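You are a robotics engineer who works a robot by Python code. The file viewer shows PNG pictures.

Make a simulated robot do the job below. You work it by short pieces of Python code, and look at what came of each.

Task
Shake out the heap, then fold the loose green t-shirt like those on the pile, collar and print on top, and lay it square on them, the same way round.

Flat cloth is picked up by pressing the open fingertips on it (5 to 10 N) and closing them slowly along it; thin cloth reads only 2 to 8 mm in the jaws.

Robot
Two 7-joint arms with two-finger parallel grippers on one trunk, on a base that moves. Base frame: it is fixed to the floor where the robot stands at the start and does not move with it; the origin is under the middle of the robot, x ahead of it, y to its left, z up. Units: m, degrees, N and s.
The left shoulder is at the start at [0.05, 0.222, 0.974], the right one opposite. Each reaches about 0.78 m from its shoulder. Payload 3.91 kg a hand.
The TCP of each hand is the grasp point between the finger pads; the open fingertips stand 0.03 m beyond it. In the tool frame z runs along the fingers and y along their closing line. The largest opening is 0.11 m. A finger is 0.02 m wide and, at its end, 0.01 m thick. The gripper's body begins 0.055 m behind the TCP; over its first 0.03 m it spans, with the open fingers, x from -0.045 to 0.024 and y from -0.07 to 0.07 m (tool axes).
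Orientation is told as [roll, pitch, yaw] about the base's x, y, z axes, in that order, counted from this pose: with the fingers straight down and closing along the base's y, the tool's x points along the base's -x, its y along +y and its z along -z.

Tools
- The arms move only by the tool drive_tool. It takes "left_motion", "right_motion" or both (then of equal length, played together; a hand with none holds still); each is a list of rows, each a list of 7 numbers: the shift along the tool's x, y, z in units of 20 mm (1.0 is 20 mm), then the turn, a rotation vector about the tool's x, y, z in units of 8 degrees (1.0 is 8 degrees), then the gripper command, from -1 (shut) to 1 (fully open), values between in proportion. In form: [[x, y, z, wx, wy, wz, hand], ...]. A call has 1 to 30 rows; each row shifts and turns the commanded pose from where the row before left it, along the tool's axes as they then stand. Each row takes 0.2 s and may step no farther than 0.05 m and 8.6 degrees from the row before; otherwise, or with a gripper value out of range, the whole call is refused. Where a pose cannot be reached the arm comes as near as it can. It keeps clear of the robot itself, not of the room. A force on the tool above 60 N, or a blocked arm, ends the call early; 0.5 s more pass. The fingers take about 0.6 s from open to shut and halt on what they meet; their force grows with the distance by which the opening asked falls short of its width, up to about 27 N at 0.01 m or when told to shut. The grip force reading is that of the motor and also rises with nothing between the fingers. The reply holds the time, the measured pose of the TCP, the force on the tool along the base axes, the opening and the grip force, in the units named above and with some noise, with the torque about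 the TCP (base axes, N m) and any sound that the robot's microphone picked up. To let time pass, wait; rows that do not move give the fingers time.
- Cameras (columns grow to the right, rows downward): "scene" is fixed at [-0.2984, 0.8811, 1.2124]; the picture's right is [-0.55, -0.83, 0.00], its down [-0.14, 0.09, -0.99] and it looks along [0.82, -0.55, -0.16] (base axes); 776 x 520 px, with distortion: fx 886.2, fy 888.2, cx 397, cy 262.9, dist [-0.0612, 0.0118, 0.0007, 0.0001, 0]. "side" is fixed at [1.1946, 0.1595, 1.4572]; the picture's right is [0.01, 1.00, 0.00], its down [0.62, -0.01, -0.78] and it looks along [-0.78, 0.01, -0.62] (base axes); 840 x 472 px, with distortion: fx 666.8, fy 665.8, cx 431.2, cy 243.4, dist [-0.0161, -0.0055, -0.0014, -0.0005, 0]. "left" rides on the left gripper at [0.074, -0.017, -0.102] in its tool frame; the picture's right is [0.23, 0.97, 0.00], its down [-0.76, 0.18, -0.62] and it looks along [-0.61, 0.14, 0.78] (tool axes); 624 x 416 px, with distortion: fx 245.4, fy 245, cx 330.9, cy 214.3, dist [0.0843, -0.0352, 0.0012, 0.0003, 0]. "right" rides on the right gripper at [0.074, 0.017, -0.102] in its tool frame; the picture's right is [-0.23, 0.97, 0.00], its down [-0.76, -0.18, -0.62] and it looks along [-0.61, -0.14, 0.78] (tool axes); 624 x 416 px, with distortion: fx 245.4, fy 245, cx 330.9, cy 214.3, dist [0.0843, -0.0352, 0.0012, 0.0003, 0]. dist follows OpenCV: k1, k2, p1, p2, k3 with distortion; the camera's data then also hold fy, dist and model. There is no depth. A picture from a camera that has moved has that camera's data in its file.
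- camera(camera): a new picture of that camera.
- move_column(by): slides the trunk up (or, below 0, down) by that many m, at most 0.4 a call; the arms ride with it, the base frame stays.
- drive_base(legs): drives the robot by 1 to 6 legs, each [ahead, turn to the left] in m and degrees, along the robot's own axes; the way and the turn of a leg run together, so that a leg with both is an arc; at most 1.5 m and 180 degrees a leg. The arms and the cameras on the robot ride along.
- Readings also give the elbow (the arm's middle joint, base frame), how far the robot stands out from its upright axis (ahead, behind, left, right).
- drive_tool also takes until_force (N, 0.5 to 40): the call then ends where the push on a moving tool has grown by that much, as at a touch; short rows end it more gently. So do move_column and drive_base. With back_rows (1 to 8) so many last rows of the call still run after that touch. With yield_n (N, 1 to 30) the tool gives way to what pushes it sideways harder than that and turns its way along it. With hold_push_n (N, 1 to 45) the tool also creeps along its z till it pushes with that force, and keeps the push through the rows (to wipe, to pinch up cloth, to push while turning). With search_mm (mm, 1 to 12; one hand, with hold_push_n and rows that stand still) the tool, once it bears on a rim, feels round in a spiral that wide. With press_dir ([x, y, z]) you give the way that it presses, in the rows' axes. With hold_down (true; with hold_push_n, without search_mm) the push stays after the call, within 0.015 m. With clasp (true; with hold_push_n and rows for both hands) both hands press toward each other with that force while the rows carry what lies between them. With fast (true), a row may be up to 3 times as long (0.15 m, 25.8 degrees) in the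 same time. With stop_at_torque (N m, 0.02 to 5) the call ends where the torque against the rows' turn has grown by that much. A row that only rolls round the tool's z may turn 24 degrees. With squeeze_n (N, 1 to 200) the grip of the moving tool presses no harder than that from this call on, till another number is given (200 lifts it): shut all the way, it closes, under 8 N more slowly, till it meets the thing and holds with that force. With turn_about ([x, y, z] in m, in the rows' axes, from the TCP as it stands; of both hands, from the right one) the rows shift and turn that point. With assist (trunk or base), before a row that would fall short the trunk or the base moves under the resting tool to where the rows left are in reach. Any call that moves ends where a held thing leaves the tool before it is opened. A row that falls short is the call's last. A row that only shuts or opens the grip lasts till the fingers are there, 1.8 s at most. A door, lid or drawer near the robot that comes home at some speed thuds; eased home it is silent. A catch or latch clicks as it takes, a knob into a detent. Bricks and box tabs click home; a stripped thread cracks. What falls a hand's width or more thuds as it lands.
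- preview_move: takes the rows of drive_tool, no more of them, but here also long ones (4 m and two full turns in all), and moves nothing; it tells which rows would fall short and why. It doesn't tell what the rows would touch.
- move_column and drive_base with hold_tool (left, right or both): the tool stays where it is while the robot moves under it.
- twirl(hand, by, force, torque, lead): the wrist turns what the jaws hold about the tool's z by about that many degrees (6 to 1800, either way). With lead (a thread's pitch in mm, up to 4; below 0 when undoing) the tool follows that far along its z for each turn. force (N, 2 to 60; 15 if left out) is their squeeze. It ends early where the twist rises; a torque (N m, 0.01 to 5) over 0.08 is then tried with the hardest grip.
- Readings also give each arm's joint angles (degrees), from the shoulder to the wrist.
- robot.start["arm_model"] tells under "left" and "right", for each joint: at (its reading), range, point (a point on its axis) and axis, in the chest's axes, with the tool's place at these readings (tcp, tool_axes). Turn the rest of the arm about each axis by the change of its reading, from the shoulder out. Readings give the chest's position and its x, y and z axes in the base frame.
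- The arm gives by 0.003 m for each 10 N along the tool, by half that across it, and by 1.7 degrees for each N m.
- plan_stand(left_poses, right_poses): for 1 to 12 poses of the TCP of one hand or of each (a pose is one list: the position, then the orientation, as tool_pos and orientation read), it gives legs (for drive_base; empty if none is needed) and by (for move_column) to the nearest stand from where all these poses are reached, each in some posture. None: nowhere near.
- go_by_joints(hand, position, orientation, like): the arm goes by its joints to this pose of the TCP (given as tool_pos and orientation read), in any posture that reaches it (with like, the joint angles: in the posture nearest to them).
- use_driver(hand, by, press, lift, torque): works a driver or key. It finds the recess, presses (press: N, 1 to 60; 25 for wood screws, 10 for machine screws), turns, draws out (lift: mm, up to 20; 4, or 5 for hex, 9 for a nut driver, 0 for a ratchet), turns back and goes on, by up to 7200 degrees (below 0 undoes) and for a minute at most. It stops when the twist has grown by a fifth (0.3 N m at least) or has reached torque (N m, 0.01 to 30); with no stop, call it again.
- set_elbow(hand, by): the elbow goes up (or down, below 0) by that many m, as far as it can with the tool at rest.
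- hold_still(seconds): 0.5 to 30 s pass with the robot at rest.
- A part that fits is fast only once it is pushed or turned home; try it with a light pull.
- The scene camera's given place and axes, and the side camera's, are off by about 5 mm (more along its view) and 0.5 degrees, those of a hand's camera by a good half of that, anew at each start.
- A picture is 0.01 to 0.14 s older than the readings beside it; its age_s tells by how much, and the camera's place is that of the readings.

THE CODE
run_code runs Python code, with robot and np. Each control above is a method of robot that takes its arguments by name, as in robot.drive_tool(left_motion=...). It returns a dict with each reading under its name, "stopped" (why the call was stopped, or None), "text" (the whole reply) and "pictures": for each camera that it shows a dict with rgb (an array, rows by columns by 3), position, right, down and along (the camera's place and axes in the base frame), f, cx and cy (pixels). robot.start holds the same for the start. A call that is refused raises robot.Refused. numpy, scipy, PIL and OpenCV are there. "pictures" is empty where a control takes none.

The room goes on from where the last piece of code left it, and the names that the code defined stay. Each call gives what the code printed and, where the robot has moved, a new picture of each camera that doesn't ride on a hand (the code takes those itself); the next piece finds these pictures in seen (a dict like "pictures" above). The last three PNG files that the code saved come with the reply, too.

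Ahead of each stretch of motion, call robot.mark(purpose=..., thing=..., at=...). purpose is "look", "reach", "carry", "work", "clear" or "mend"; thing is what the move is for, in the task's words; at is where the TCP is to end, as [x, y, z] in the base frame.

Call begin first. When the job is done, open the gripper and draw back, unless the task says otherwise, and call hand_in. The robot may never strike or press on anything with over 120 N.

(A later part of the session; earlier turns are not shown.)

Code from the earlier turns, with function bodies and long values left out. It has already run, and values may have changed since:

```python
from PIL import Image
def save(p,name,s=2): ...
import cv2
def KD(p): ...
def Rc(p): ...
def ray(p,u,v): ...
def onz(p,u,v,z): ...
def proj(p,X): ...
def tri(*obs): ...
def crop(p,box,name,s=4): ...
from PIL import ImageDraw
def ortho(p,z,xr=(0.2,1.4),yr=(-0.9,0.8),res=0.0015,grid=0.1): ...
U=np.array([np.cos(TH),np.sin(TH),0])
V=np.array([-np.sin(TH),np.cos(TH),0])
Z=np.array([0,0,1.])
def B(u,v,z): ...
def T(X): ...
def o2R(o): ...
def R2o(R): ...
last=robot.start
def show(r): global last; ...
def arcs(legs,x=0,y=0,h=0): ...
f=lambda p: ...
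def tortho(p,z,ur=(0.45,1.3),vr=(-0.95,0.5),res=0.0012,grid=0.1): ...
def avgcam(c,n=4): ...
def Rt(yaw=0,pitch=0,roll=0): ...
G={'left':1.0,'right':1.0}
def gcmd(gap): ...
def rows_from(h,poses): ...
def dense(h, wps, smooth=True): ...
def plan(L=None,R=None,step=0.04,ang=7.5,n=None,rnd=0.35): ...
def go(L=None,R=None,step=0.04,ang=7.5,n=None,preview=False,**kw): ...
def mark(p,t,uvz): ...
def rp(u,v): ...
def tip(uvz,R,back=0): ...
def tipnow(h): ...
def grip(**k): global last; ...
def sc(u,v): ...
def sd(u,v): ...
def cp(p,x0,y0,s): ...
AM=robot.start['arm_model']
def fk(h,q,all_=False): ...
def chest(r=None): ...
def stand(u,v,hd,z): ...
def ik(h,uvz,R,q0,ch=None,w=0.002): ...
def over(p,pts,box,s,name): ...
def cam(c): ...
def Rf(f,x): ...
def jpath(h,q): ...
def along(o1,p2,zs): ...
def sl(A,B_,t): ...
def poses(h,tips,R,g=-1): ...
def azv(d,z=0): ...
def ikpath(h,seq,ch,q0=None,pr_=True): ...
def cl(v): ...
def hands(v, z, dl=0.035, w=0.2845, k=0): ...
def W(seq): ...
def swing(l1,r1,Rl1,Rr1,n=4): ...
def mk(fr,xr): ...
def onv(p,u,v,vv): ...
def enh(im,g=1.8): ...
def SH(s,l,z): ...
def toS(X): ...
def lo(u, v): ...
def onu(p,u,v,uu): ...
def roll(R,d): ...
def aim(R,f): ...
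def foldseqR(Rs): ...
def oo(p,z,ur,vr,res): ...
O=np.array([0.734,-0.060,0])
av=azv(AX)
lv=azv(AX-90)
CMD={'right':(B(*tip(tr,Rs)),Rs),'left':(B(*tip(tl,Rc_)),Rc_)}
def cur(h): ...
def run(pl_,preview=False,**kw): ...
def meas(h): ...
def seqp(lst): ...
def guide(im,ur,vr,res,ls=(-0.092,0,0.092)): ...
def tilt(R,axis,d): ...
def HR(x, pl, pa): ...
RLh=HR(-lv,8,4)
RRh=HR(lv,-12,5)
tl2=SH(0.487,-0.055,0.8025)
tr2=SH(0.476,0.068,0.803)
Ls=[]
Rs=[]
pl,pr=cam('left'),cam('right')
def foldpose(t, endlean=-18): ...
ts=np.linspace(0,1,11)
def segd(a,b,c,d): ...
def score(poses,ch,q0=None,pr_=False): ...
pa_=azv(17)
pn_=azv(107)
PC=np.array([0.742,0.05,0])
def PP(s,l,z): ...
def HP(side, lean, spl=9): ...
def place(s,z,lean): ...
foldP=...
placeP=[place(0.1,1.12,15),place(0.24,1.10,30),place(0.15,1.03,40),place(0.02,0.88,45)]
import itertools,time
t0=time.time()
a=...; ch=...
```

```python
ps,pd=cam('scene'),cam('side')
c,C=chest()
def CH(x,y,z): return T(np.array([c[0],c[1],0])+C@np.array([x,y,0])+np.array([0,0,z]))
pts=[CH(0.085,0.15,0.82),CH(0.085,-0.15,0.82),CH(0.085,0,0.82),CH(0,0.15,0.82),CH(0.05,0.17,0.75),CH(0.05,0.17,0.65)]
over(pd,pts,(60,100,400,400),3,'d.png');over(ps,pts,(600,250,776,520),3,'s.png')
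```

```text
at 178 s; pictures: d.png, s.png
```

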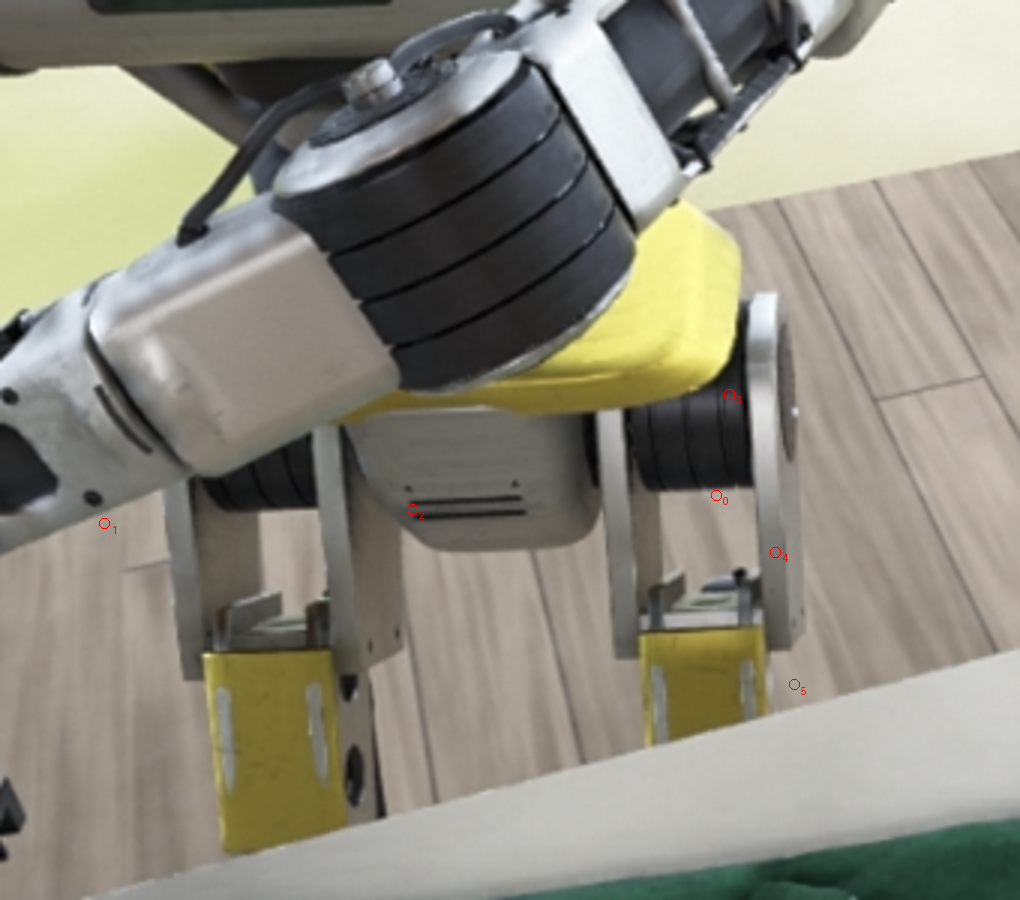

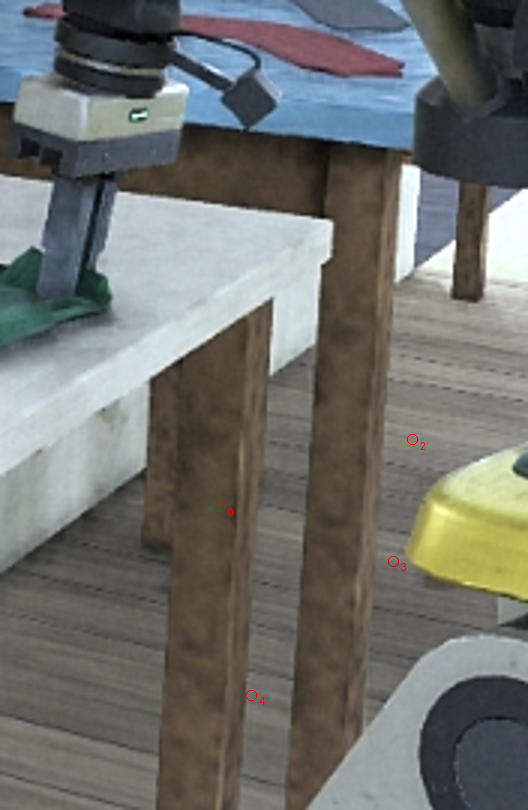

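```python
def foldpose(t):
    out=[]
    for (s0,l,x,pls,pas) in ((0.471,-0.055,-lv,[8,12,12,10],[4,-5,-14,-14]),(0.460,0.068,lv,[-12,-6,-6,-8],[5,14,12,-12])):
        s1=0.045;c=(s0+s1)/2;r_=(s0-s1)/2
        s=c+r_*np.cos(np.pi*t)*(0.55+0.45*abs(np.cos(np.pi*t)))**0.5
        z=0.805+0.035*t+0.165*np.sin(np.pi*t)**1.15
        kn=[0,0.25,0.5,1]
        out.append((SH(s,l,z),HR(x,np.interp(t,kn,pls),np.interp(t,kn,pas))))
    return out
print(score([foldpose(t) for t in (0.1,0.2,0.3,0.4,0.45,0.5,0.55)],chest(),pr_=True)[:3])
qm=score([foldpose(t) for t in (0.1,0.2,0.3,0.4,0.5)],chest())[3]
foldP=[foldpose(t) for t in (0.5,0.65,0.8,1.0)]+[[(SH(0.02,-0.055,0.805),HR(-lv,10,-12)),(SH(0.02,0.068,0.805),HR(lv,-8,-12))]]
for u,v,hd in itertools.product((0.32,0.35,0.38),(-0.28,-0.25,-0.22),(12,18,24)):
    ch=stand(u,v,hd,1.113)
    a=score(foldP,ch,dict(qm));b=score(placeP,stand(u,v,hd,1.2),dict(a[3]))
    print(u,v,hd,np.array(a[:3]),np.array(b[:3]))
```

```text
[ 0.596 -0.5    0.851] [ 101.   -8. -109.   89.   92.  -72.  102.] [ 80.  20. -82.  68. -87.  92.  41.] 0.0 0.134
[ 0.602 -0.465  0.902] [ 107.    2. -105.  101.   93.  -72.  104.] [ 84.  19. -79.  71. -85.  93.  45.] 0.0 0.159
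[ 0.612 -0.415  0.945] [ 112.   16. -102.  113.   94.  -72.  103.] [ 88.  12. -77.  69. -83.  94.  50.] 0.0 0.176
[ 0.622 -0.357  0.975] [ 115.   31. -100.  123.   97.  -72.   98.] [ 92.   2. -77.  60. -82.  96.  53.] 0.0 0.184
[ 0.628 -0.329  0.983] [116.  39. -99. 126.  98. -72.  95.] [ 94.  -4. -77.  54. -82.  96.  53.] 0.0 0.186
[ 0.632 -0.303  0.988] [116.  46. -99. 129.  99. -72.  91.] [ 95.  -9. -77.  47. -83.  97.  52.] 0.0 0.188
[ 0.637 -0.278  0.987] [ 116.   52. -100.  131.   99.  -73.   87.] [ 97. -18. -78.  36. -83.  98.  49.] 0.0 0.18
(np.float64(0.0), np.float64(5.0), np.float64(0.134))
0.32 -0.28 12 [ 0.025 -1.     0.167] [ 0.096 -2.     0.19 ]
0.32 -0.28 18 [ 0.002 -9.     0.162] [  0.072 -12.      0.19 ]
0.32 -0.28 24 [ 0.   17.    0.18] [  0.2  -18.     0.19]
0.32 -0.25 12 [ 0.005 -3.     0.163] [ 0.075 -5.     0.19 ]
0.32 -0.25 18 [ 0.    15.     0.177] [  0.052 -12.      0.19 ]
0.32 -0.25 24 [ 0.    17.     0.184] [  0.213 -18.      0.19 ]
0.32 -0.22 12 [ 0.    11.     0.173] [ 0.055 -8.     0.19 ]
0.32 -0.22 18 [ 0.    17.     0.181] [  0.034 -12.      0.19 ]
0.32 -0.22 24 [ 0.    12.     0.185] [  0.224 -18.      0.19 ]
0.35 -0.28 12 [0.01  0.    0.174] [0.078 0.    0.19 ]
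0.35 -0.28 18 [ 0.    10.     0.181] [ 0.053 -7.     0.19 ]
0.35 -0.28 24 [ 0.    18.     0.186] [  0.032 -12.      0.19 ]
0.35 -0.25 12 [0.    7.    0.178] [ 0.057 -1.     0.19 ]
0.35 -0.25 18 [ 0.    18.     0.185] [  0.033 -11.      0.19 ]
0.35 -0.25 24 [ 0.    18.     0.187] [  0.022 -12.      0.19 ]
0.35 -0.22 12 [ 0.    16.     0.182] [ 0.036 -4.     0.19 ]
0.35 -0.22 18 [ 0.    17.     0.186] [  0.018 -12.      0.19 ]
0.35 -0.22 24 [ 0.    12.     0.188] [0.024 0.    0.19 ]
0.38 -0.28 12 [0.    2.    0.181] [0.062 0.    0.19 ]
0.38 -0.28 18 [ 0.    12.     0.186] [ 0.036 -4.     0.19 ]
0.38 -0.28 24 [ 0.    14.     0.188] [  0.029 -12.      0.19 ]
0.38 -0.25 12 [0.    8.    0.185] [0.04 0.   0.19]
0.38 -0.25 18 [ 0.    13.     0.188] [ 0.025 -7.     0.19 ]
0.38 -0.25 24 [ 0.    12.     0.188] [0.031 0.    0.19 ]
0.38 -0.22 12 [ 0.    10.     0.187] [ 0.02 -0.    0.19]
0.38 -0.22 18 [ 0.    15.     0.188] [0.026 0.    0.19 ]
0.38 -0.22 24 [ 0.    11.     0.188] [0.033 0.    0.19 ]
at 178 s; pictures: none, as the robot has not moved
```

```python
for hd in (0,10,21.5): print(np.array(score([foldpose(0.5)],stand(0.26,-0.29,hd,1.113),dict(qm))[:3]))
ts=(0.1,0.2,0.3,0.4,0.5)
Lw=W([foldpose(t)[0] for t in ts]);Rw=W([foldpose(t)[1] for t in ts])
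r=go(Lw,Rw,step=0.025,preview=True)
if 'every row' in r['text']:
    mark('work','green t-shirt: fold the hem up to the collar',Lw[-1][0])
    r=go(Lw,Rw,step=0.025)
    pl,pr=cam('left'),cam('right')
    a=Image.fromarray(np.hstack([pl['rgb'],pr['rgb']]));a=a.resize((int(a.width*1.5),int(a.height*1.5)),Image.LANCZOS);a.save('h.png')
    crop(cam('scene'),(300,150,700,450),'s.png',3)
```

```text
[ 0.    19.     0.202]
[ 0.    19.     0.204]
[ 0.    19.     0.204]
every row is in reach
t 180.7 stopped None base [0.3421, -0.1822, 3.6] chest z 1.1124
  left uvz [ 0.627 -0.296  1.016] ori [-14.1, -11.5, 12.1] F [-0.6, 0.6, 1.4] gap 0.0054 gf 4.2 q [117.3, 45.8, -100.1, 129.5, 99.0, -71.7, 90.7]
  right uvz [ 0.756 -0.328  1.017] ori [-12.3, -5.6, -169.4] F [0.9, 0.4, 0.1] gap 0.0043 gf 16.7 q [94.8, -8.7, -76.9, 48.5, -82.5, 96.2, 52.8]
   left joints allow a turn about the tool's z of [260.0, -80.0]
   right joints allow a turn about the tool's z of [120.0, -220.0]
at 181 s; pictures: scene, side, h.png, s.png
```

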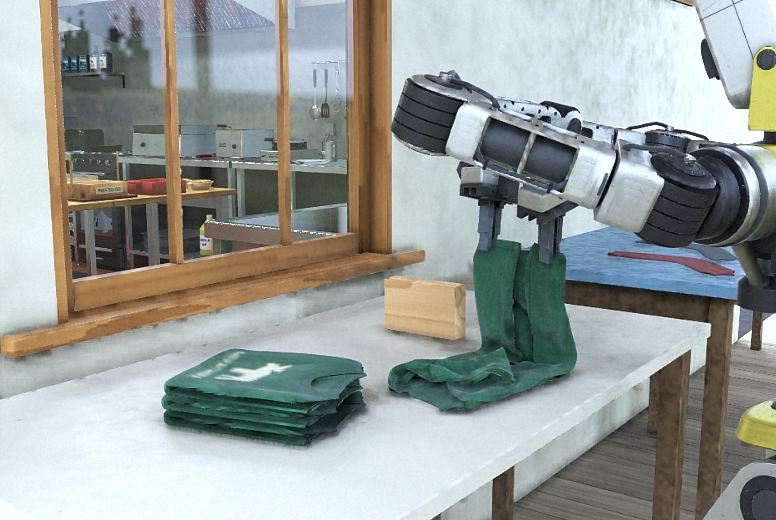

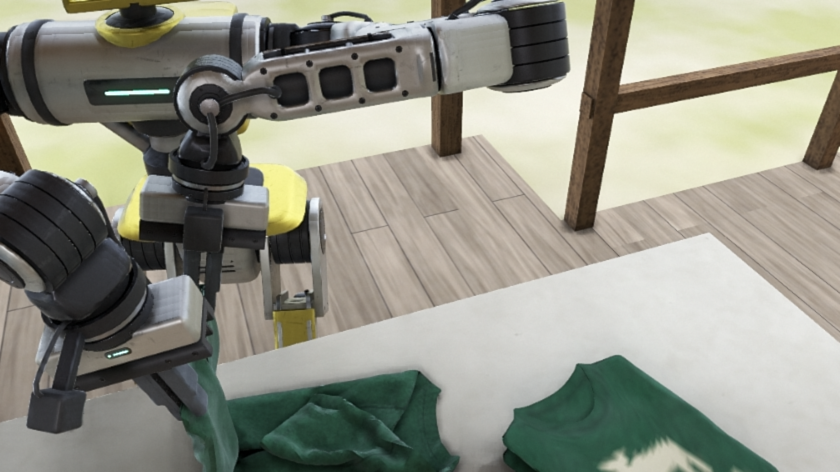

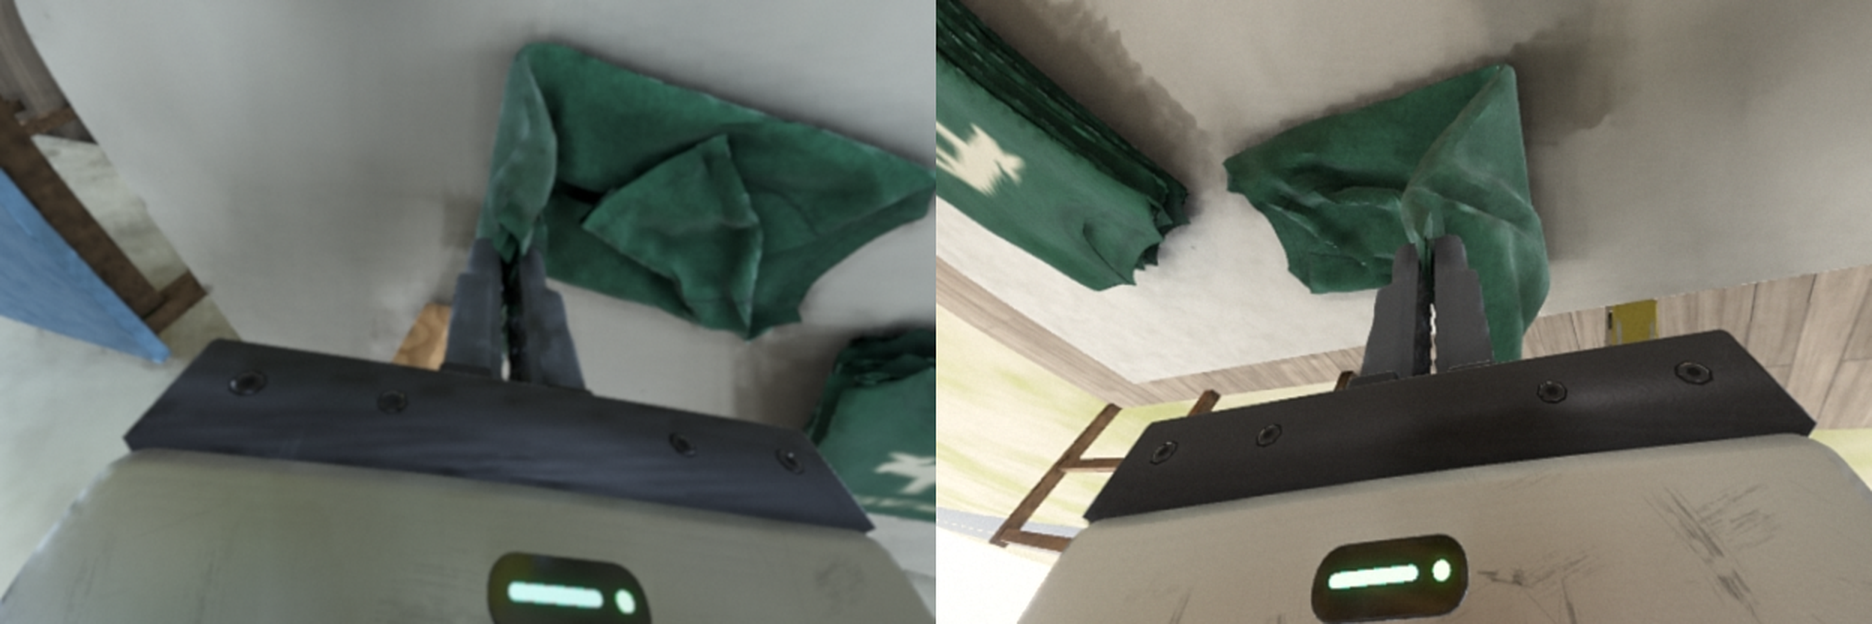

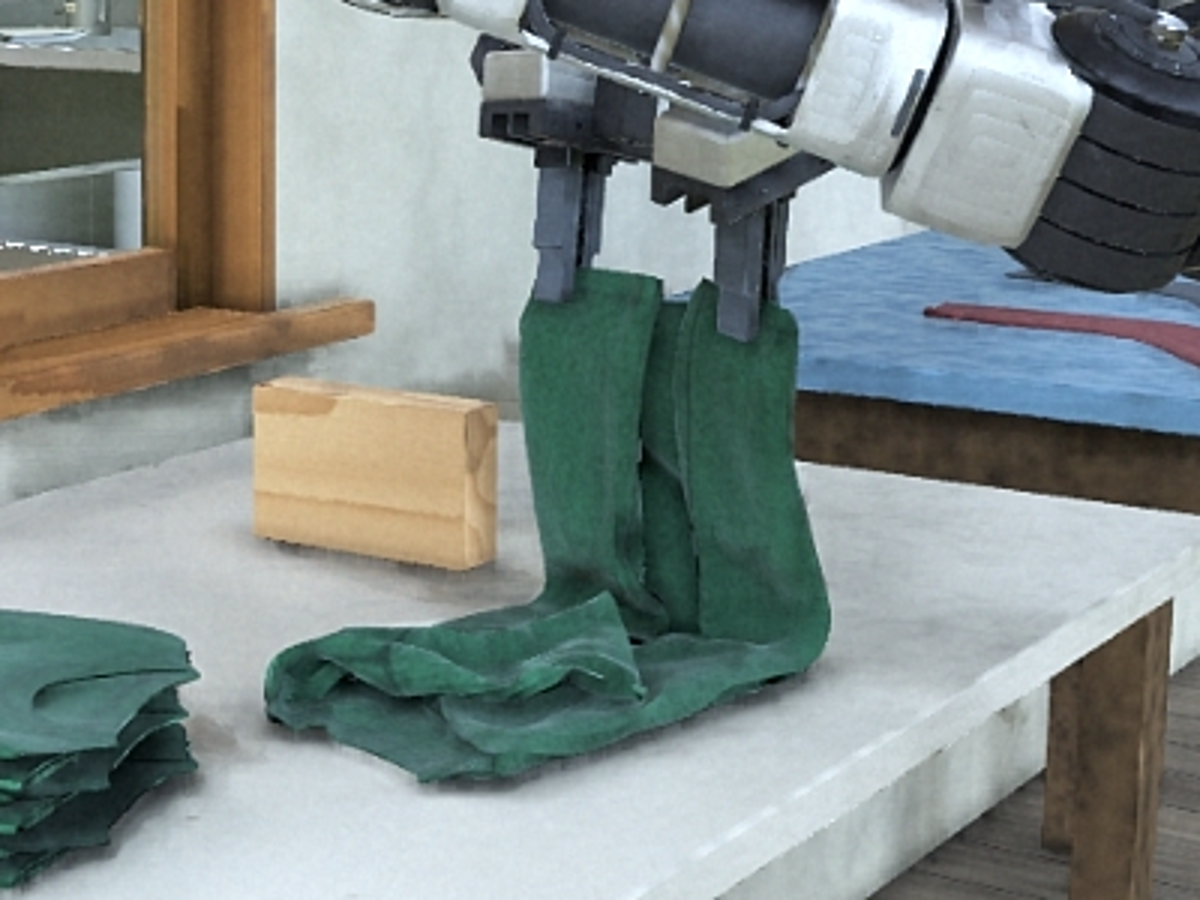

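```python
print(G)
mark('work','green t-shirt: fold the hem up to the collar',Lw[-1][0])
r=robot.drive_base(legs=[[0.0,38],[0.10,0]],hold_tool='both');CMD.clear();show(r);print(r['text'].split('time:')[0])
print(T(np.r_[r['robot x, y, heading'][:2],0]),r['robot x, y, heading'][2]-20.1)
print(toS(meas('left')),toS(meas('right')))
pl,pr,ps,pd=cam('left'),cam('right'),cam('scene'),cam('side')
ur=(0.55,0.95);vr=(-0.40,0.05);res=0.0007
ims=[guide(tortho(p,0.808,ur,vr,res,0.05),ur,vr,res) for p in (pl,pr,pd)]
a=Image.new('RGB',(sum(i.width for i in ims),ims[0].height));x=0
for i in ims: a.paste(i,(x,0));x+=i.width
a.save('o.png')
```

```text
{'left': -1.0, 'right': -1.0}
t 189.5 stopped None base [0.4237, -0.1153, 41.7] chest z 1.1116
  left uvz [ 0.63  -0.296  1.016] ori [-14.1, -11.3, 12.4] F [-1.8, 0.6, -0.4] gap 0.0054 gf 4.1 q [115.0, -2.7, -89.8, 110.9, 103.3, -65.0, 83.8]
  right uvz [ 0.759 -0.328  1.017] ori [-12.2, -5.7, -169.3] F [0.7, 2.0, 1.3] gap 0.0043 gf 16.3 q [88.0, 66.9, -68.1, 124.6, -73.5, 94.6, 92.0]

[ 0.358 -0.254  0.   ] 21.6
[ 0.258 -0.053  0.987] [0.253 0.07  0.988]
at 190 s; pictures: scene, side, o.png
```

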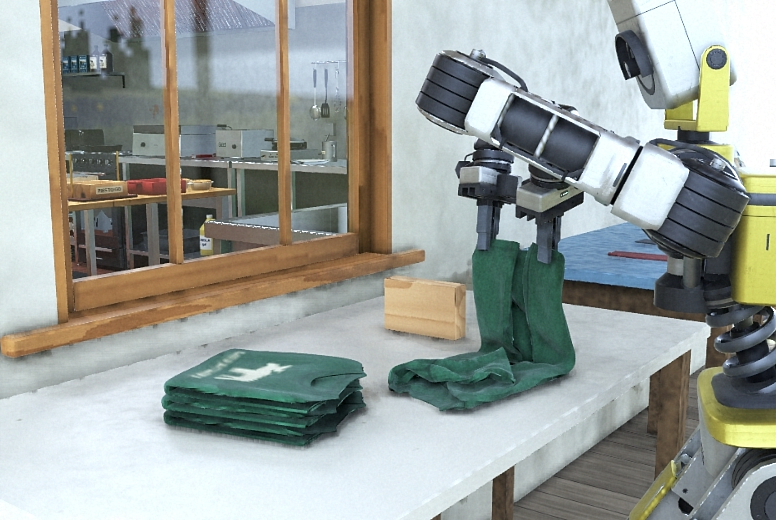

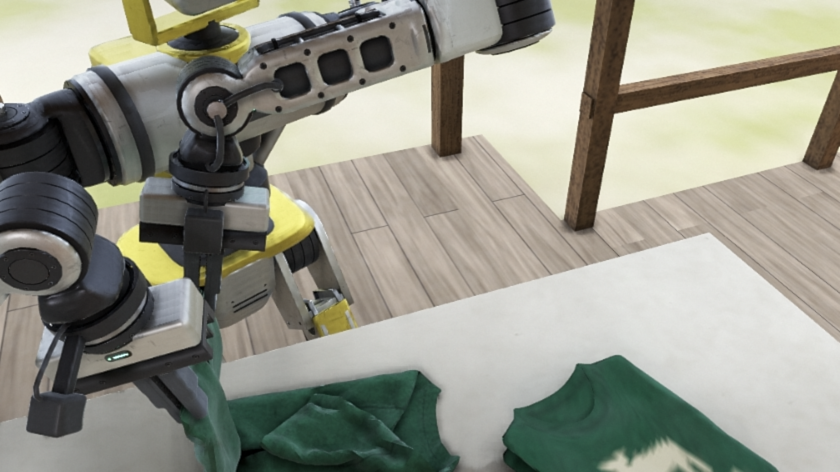

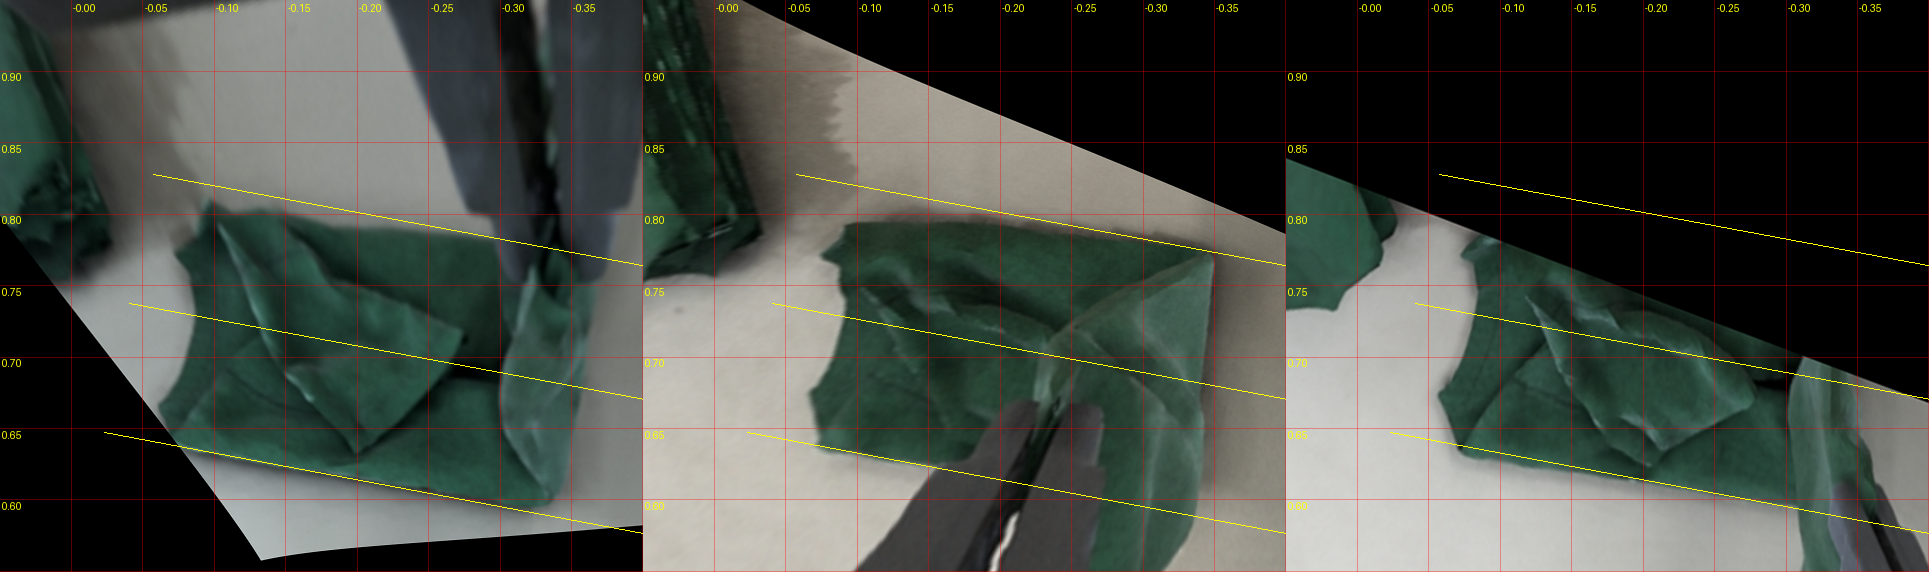

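```python
def fold2(t):
    out=[];k=(t-0.5)/0.5
    for (s0,l0,l1,s1,z1,x,pls,pas) in ((0.258,-0.053,-0.072,0.052,0.826,-lv,[12,9],[-14,-10]),(0.253,0.070,0.051,0.045,0.836,lv,[-6,-9],[12,-10])):
        a=np.pi*(t-0.5)
        s=s0-(s0-s1)*np.sin(a)*(0.55+0.45*np.sin(a))**0.5
        z=z1+(0.987-z1)*max(np.cos(a),0)**1.1
        out.append((SH(s,l0+(l1-l0)*min(1,k*1.3),z),HR(x,np.interp(k,[0,1],pls),np.interp(k,[0,1],pas))))
    return out
ts=(0.6,0.7,0.8,0.9,1.0)
for t in ts: print(toS(fold2(t)[0][0]),toS(fold2(t)[1][0]))
Lw=W([fold2(t)[0] for t in ts]);Rw=W([fold2(t)[1] for t in ts])
r=go(Lw,Rw,step=0.022,preview=True)
if 'every row' in r['text']:
    mark('work','green t-shirt: fold the hem up to the collar',Lw[-1][0])
    r=go(Lw,Rw,step=0.022)
    pl,pr=cam('left'),cam('right')
    a=Image.fromarray(np.hstack([pl['rgb'],pr['rgb']]));a=a.resize((int(a.width*1.5),int(a.height*1.5)),Image.LANCZOS);a.save('h.png')
    crop(cam('scene'),(330,250,630,450),'s.png',4)
```

```text
[ 0.205 -0.058  0.978] [0.2   0.065 0.979]
[ 0.149 -0.063  0.954] [0.143 0.06  0.956]
[ 0.099 -0.068  0.916] [0.092 0.055 0.92 ]
[ 0.064 -0.072  0.87 ] [0.057 0.051 0.877]
[ 0.052 -0.072  0.826] [0.045 0.051 0.836]
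every row is in reach
t 193.0 stopped None base [0.4238, -0.1152, 41.7] chest z 1.1117
  left uvz [ 0.65  -0.092  0.854] ori [-10.3, -8.8, 11.2] F [-1.1, -0.4, 2.4] gap 0.0054 gf 4.1 q [96.6, 30.2, -112.3, 122.4, 81.4, -57.8, 61.9]
  right uvz [ 0.782 -0.109  0.865] ori [10.1, -8.5, -172.0] F [-1.2, -0.4, 0.2] gap 0.0043 gf 16.5 q [80.8, 11.1, -88.1, 74.1, -89.2, 96.7, 96.5]
   left joints allow a turn about the tool's z of [230.0, -110.0]
   right joints allow a turn about the tool's z of [70.0, -260.0]
at 193 s; pictures: scene, side, h.png, s.png
```

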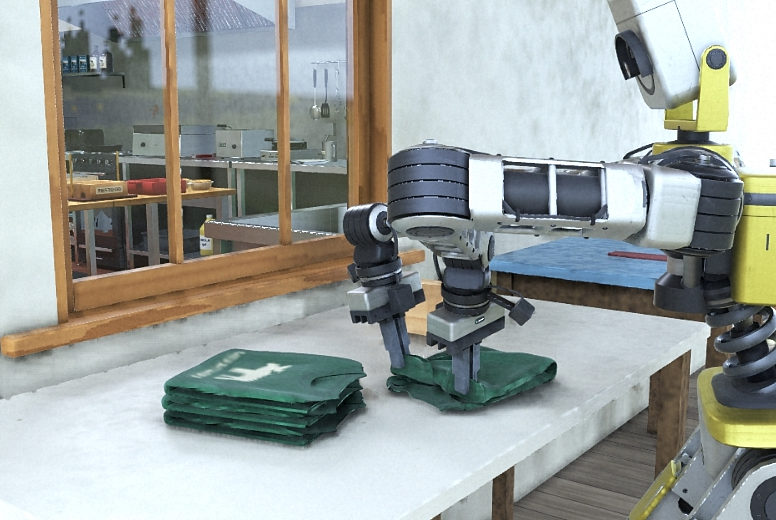

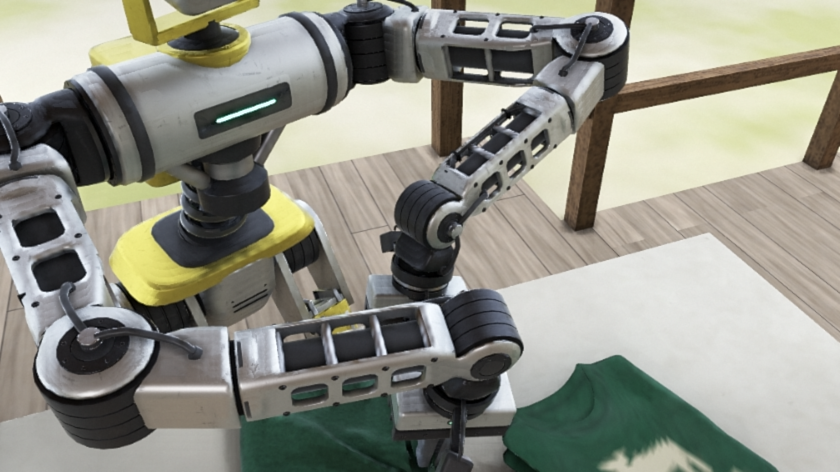

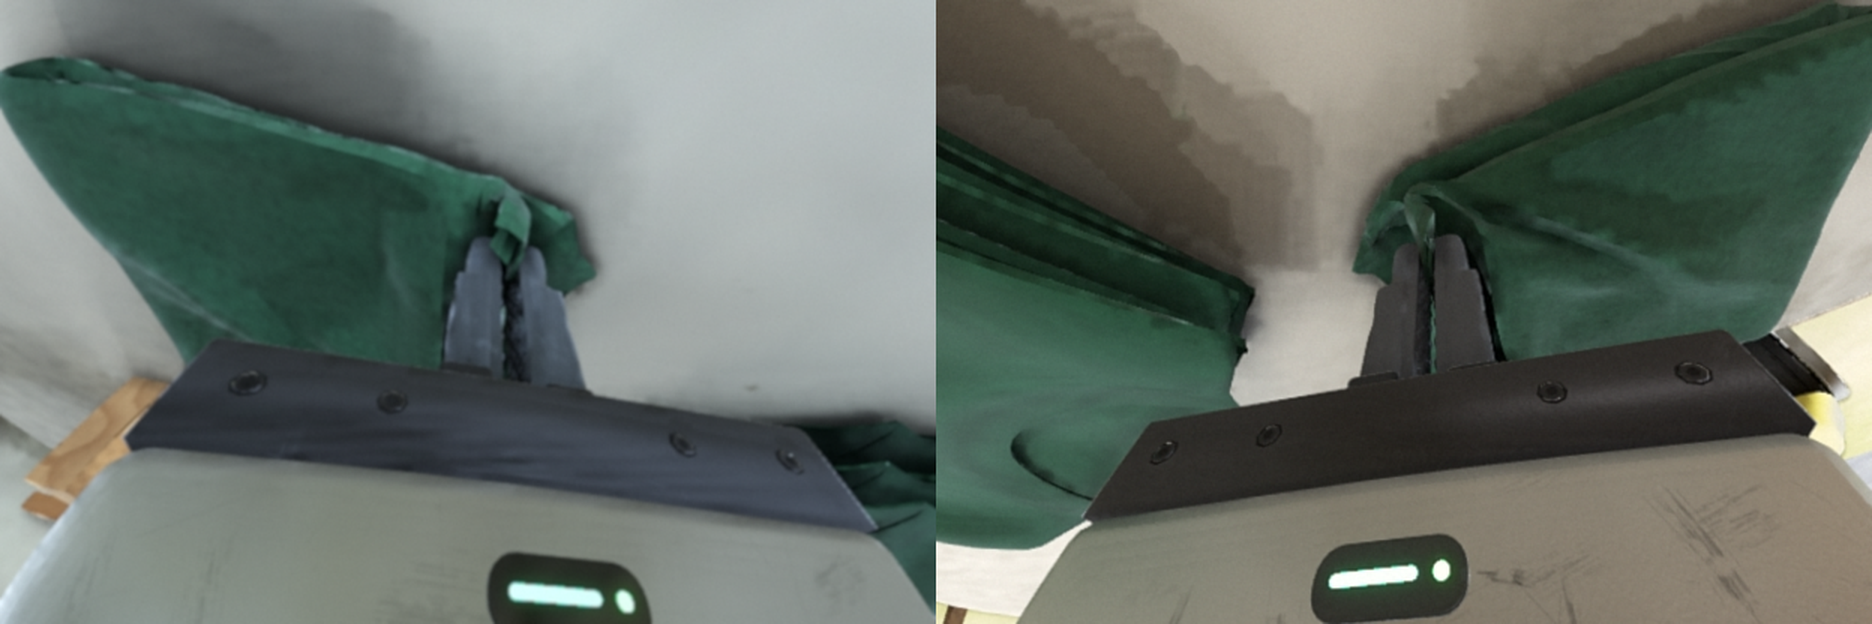

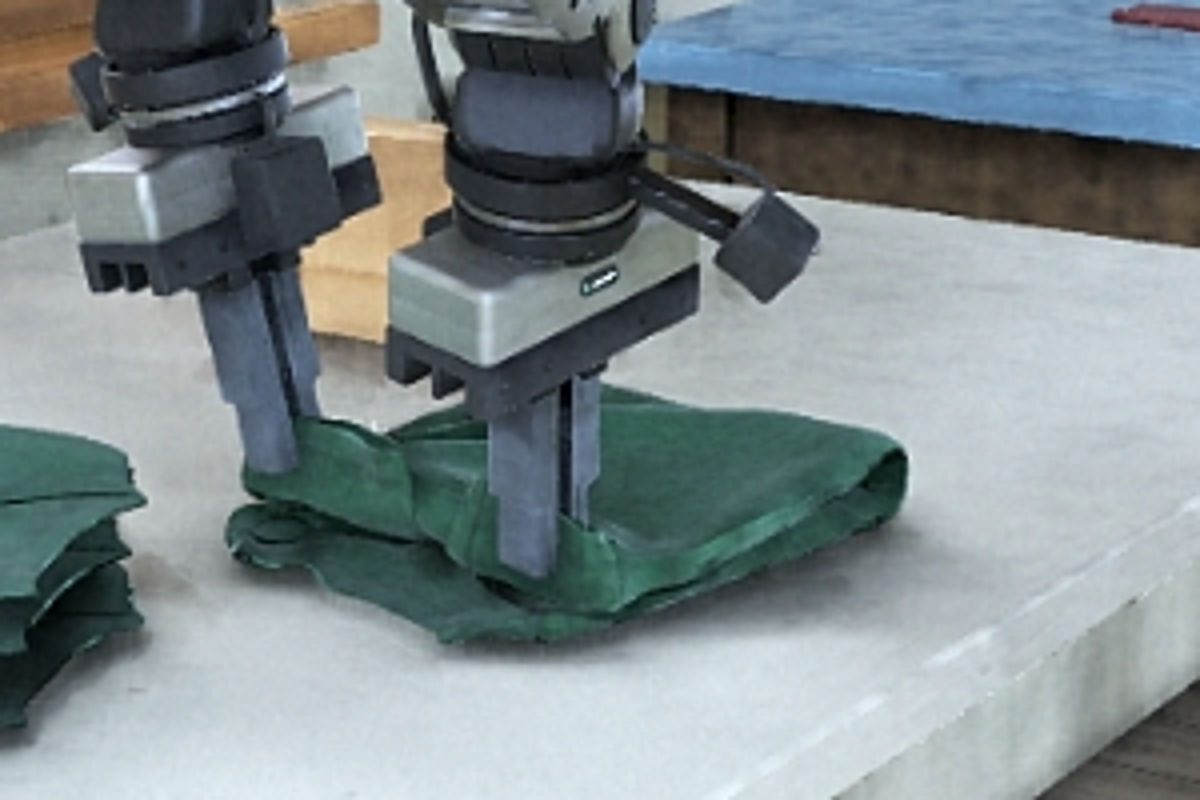

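```python
pl,pr,ps,pd=cam('left'),cam('right'),cam('scene'),cam('side')
def sortho(p,z,sr,lr,res,grid=0.02):
    # picture: right = +s, up = +l
    nx,ny=int((sr[1]-sr[0])/res),int((lr[1]-lr[0])/res)
    S,L=np.meshgrid(sr[0]+np.arange(nx)*res,lr[1]-np.arange(ny)*res)
    X=O[None]-S.reshape(-1,1)*av+L.reshape(-1,1)*lv;X[:,2]=z
    Xb=X@np.array([U,V,Z]);uv=proj(p,Xb).astype(np.float32)
    c=(Xb-np.array(p['position']))@Rc(p).T;bad=(c[:,2]<0.01)|(np.hypot(c[:,0],c[:,1])>1.6*c[:,2]);uv[bad]=-10
    im=Image.fromarray(cv2.remap(p['rgb'],uv[:,0].reshape(ny,nx),uv[:,1].reshape(ny,nx),cv2.INTER_CUBIC));d=ImageDraw.Draw(im)
    for s in np.arange(np.ceil(sr[0]/grid)*grid,sr[1],grid): d.line([((s-sr[0])/res,0),((s-sr[0])/res,ny)],fill=(200,60,60));d.text(((s-sr[0])/res+2,2),'%.2f'%s,fill='yellow')
    for l in np.arange(np.ceil(lr[0]/grid)*grid,lr[1],grid): d.line([(0,(lr[1]-l)/res),(nx,(lr[1]-l)/res)],fill=(200,60,60));d.text((2,(lr[1]-l)/res+2),'%.2f'%l,fill='yellow')
    return im
def hcat(ims,name):
    a=Image.new('RGB',(sum(i.width for i in ims),max(i.height for i in ims)));x=0
    for i in ims: a.paste(i,(x,0));x+=i.width
    a.save(name)
hcat([sortho(p,0.805,(-0.06,0.30),(-0.13,0.13),0.0004) for p in (pl,pr)],'o.png')
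f=cp(ps,330,250,4)
for nm,px in dict(near_tip=(443,643),far_tip=(250,565),near_sh=(560,642),far_sh=(228,540),fold_near=(890,520)).items():
    print(nm,toS(T(onz(*f(*px),0.803))))
print(toS(meas('left')),toS(meas('right')))
```

```text
near_tip [ 0.012 -0.058  0.803]
far_tip [0.023 0.053 0.803]
near_sh [ 0.043 -0.085  0.803]
far_sh [0.037 0.082 0.803]
fold_near [ 0.243 -0.077  0.803]
[ 0.052 -0.072  0.825] [0.045 0.051 0.836]
at 197 s; pictures: o.png
```

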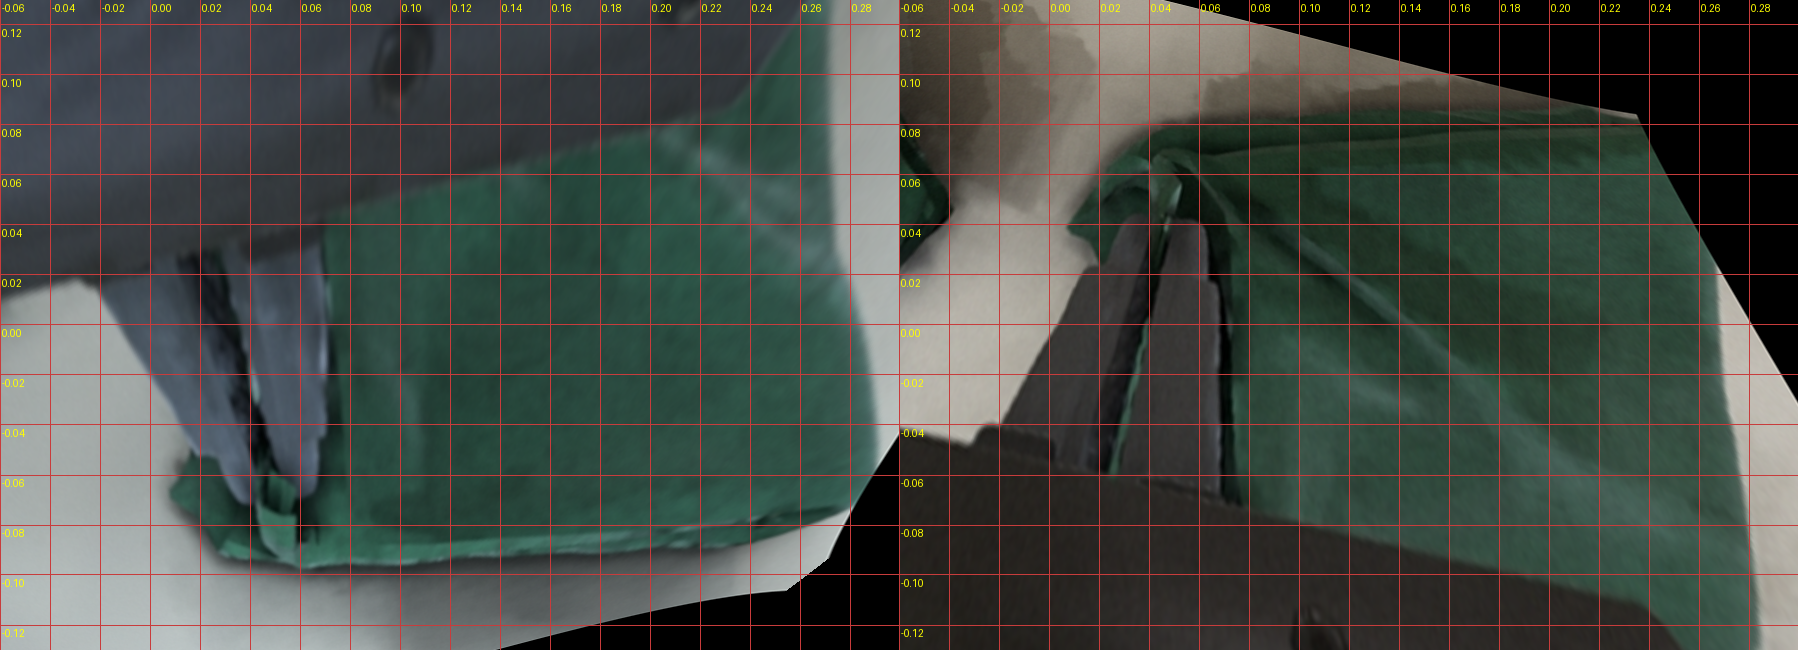

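```python
RLp=HR(-lv,8,-8);RRp=HR(lv,-9,-9)
def row2(sl_,zl,gl,sr_,zr,gr): return (SH(sl_,-0.072,zl),RLp,gcmd(gl)),(SH(sr_,0.050,zr),RRp,gcmd(gr))
rows=[row2(0.047,0.825,0,0.041,0.833,0),row2(0.043,0.824,0,0.037,0.830,0),row2(0.043,0.824,0.02,0.037,0.830,0.02),
      row2(0.036,0.824,0.038,0.031,0.830,0.036),row2(0.027,0.824,0.057,0.0245,0.828,0.053),row2(0.0265,0.820,0.057,0.0245,0.822,0.053),row2(0.0265,0.814,0.057,0.0245,0.815,0.053)]
mark('reach','green t-shirt: hem and shoulders together',tip(rows[-1][0][0],RLp))
r=run({'left':seqp([x[0] for x in rows]),'right':seqp([x[1] for x in rows])})
print(r['left_wrist_torque'],r['right_wrist_torque'])
pl,pr=cam('left'),cam('right')
def hands(box=(180,60,500,300),s=3):
    global pl,pr
    pl,pr=cam('left'),cam('right');x0,y0,x1,y1=box
    a=Image.fromarray(np.hstack([pl['rgb'][y0:y1,x0:x1],pr['rgb'][y0:y1,x0:x1]]));a=a.resize((int(a.width*s),int(a.height*s)),Image.LANCZOS);a.save('h.png')
hands();crop(cam('scene'),(350,310,570,430),'s.png',6)
```

```text
t 203.2 stopped None base [0.4238, -0.1152, 41.7] chest z 1.111
  left uvz [ 0.655 -0.068  0.843] ori [-8.2, -7.8, 10.6] F [-0.5, 0.4, 3.4] gap 0.0565 gf 0.2 q [97.2, 31.9, -114.9, 120.6, 82.0, -57.6, 57.6]
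  right uvz [ 0.785 -0.09   0.844] ori [9.0, -9.0, -171.9] F [2.0, 0.4, 0.5] gap 0.0535 gf 0.1 q [79.0, 7.3, -88.7, 67.8, -90.5, 94.1, 93.8]
   left joints allow a turn about the tool's z of [230.0, -120.0]
   right joints allow a turn about the tool's z of [70.0, -260.0]
[-0.1, -0.05, 0.05] [-0.18, 0.26, -0.03]
at 203 s; pictures: scene, side, h.png, s.png
```

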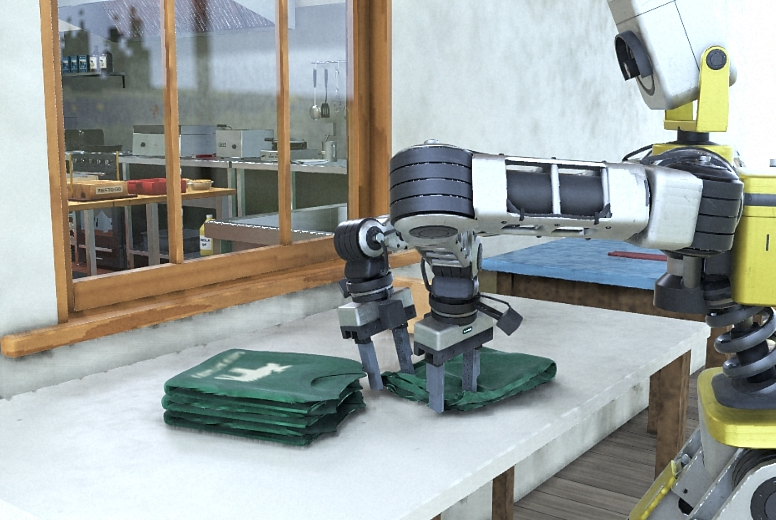

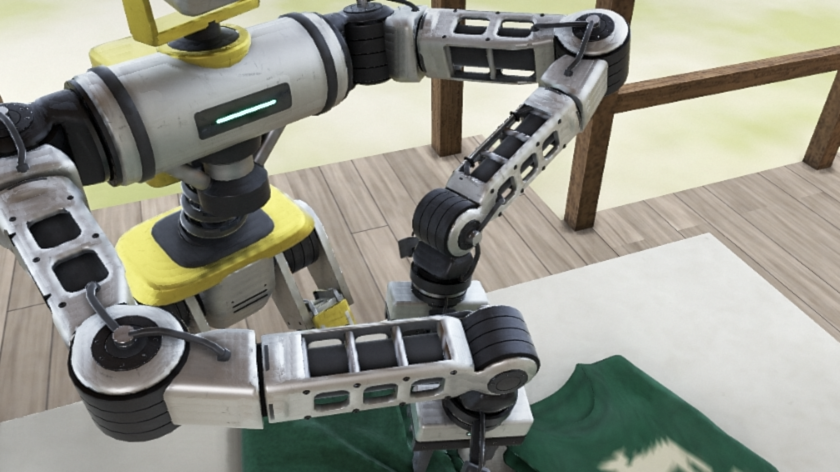

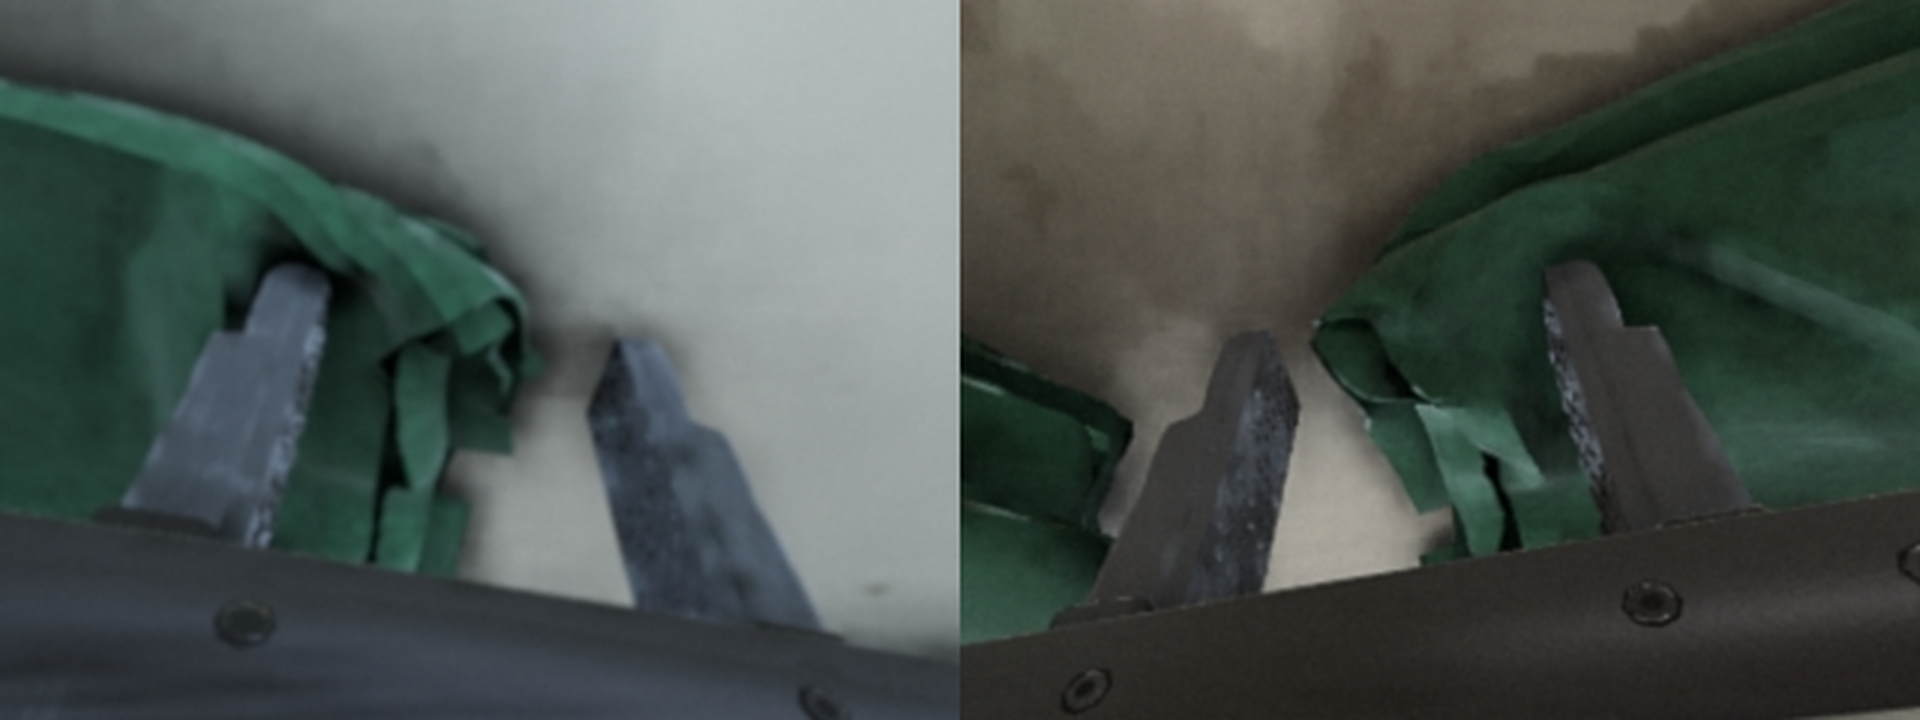

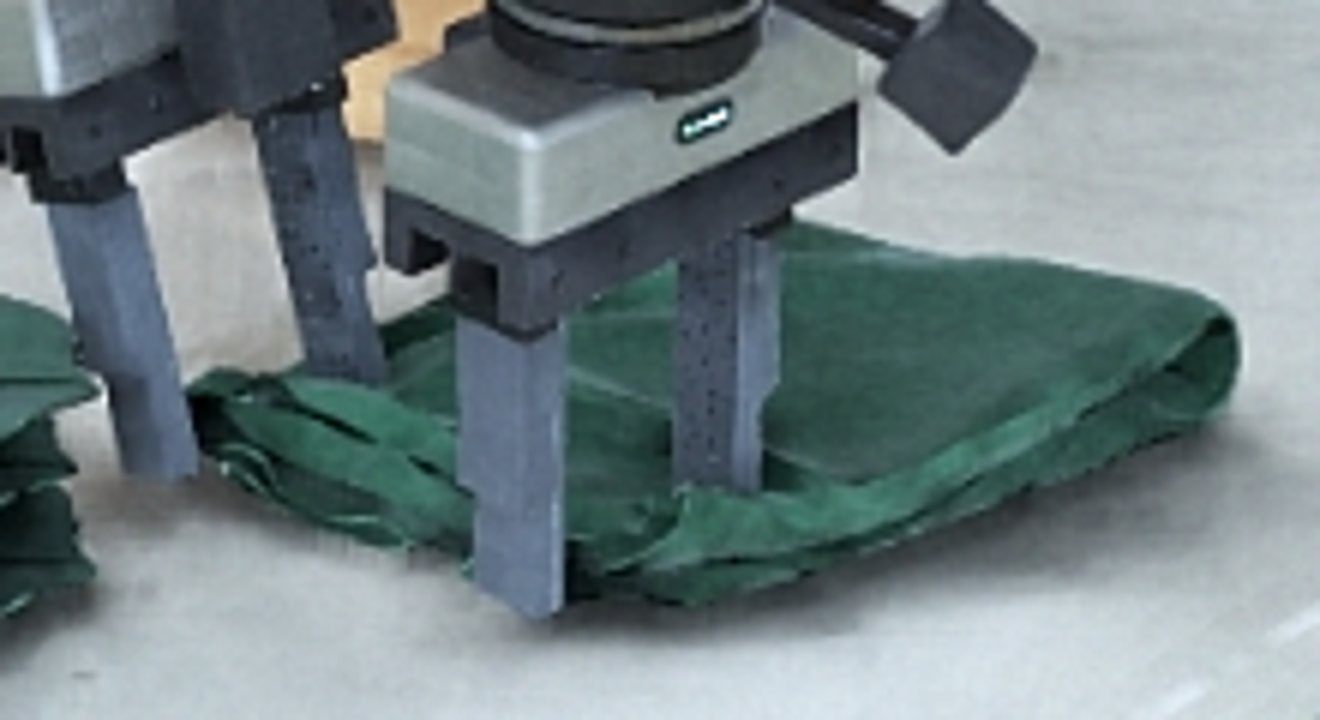

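```python
rows=[row2(0.0265,0.809,0.057,0.0245,0.8095,0.053),row2(0.0265,0.8052,0.057,0.0245,0.8055,0.053),row2(0.0265,0.8052,0.057,0.0245,0.8055,0.053),row2(0.0265,0.8052,0.057,0.0245,0.8055,0.053)]
r=run({'left':seqp([x[0] for x in rows]),'right':seqp([x[1] for x in rows])})
print(T(r['left_wrist_torque'])@lv,T(r['right_wrist_torque'])@lv,toS(meas('left')).round(4).tolist(),toS(meas('right')).round(4).tolist())
hands();crop(cam('scene'),(350,310,570,430),'s.png',6)
```

```text
t 204.0 stopped None base [0.4237, -0.1152, 41.7] chest z 1.1111
  left uvz [ 0.655 -0.068  0.836] ori [-8.2, -7.9, 10.5] F [-0.6, 1.2, 6.9] gap 0.0565 gf 0.1 q [96.2, 31.6, -115.4, 120.1, 80.7, -57.1, 57.9]
  right uvz [ 0.784 -0.09   0.836] ori [9.0, -8.9, -172.0] F [2.4, 1.2, 4.5] gap 0.0535 gf 0.0 q [78.3, 7.1, -89.2, 67.2, -91.0, 93.3, 93.5]
   left_mean force [-0.72, 1.2, 6.54]
   right_mean force [2.18, 1.16, 4.22]
   left joints allow a turn about the tool's z of [230.0, -120.0]
   right joints allow a turn about the tool's z of [80.0, -260.0]
-0.1840933121748604 -0.08373427528999379 [0.0269, -0.0723, 0.8066] [0.0247, 0.0502, 0.807]
at 204 s; pictures: scene, side, h.png, s.png
```

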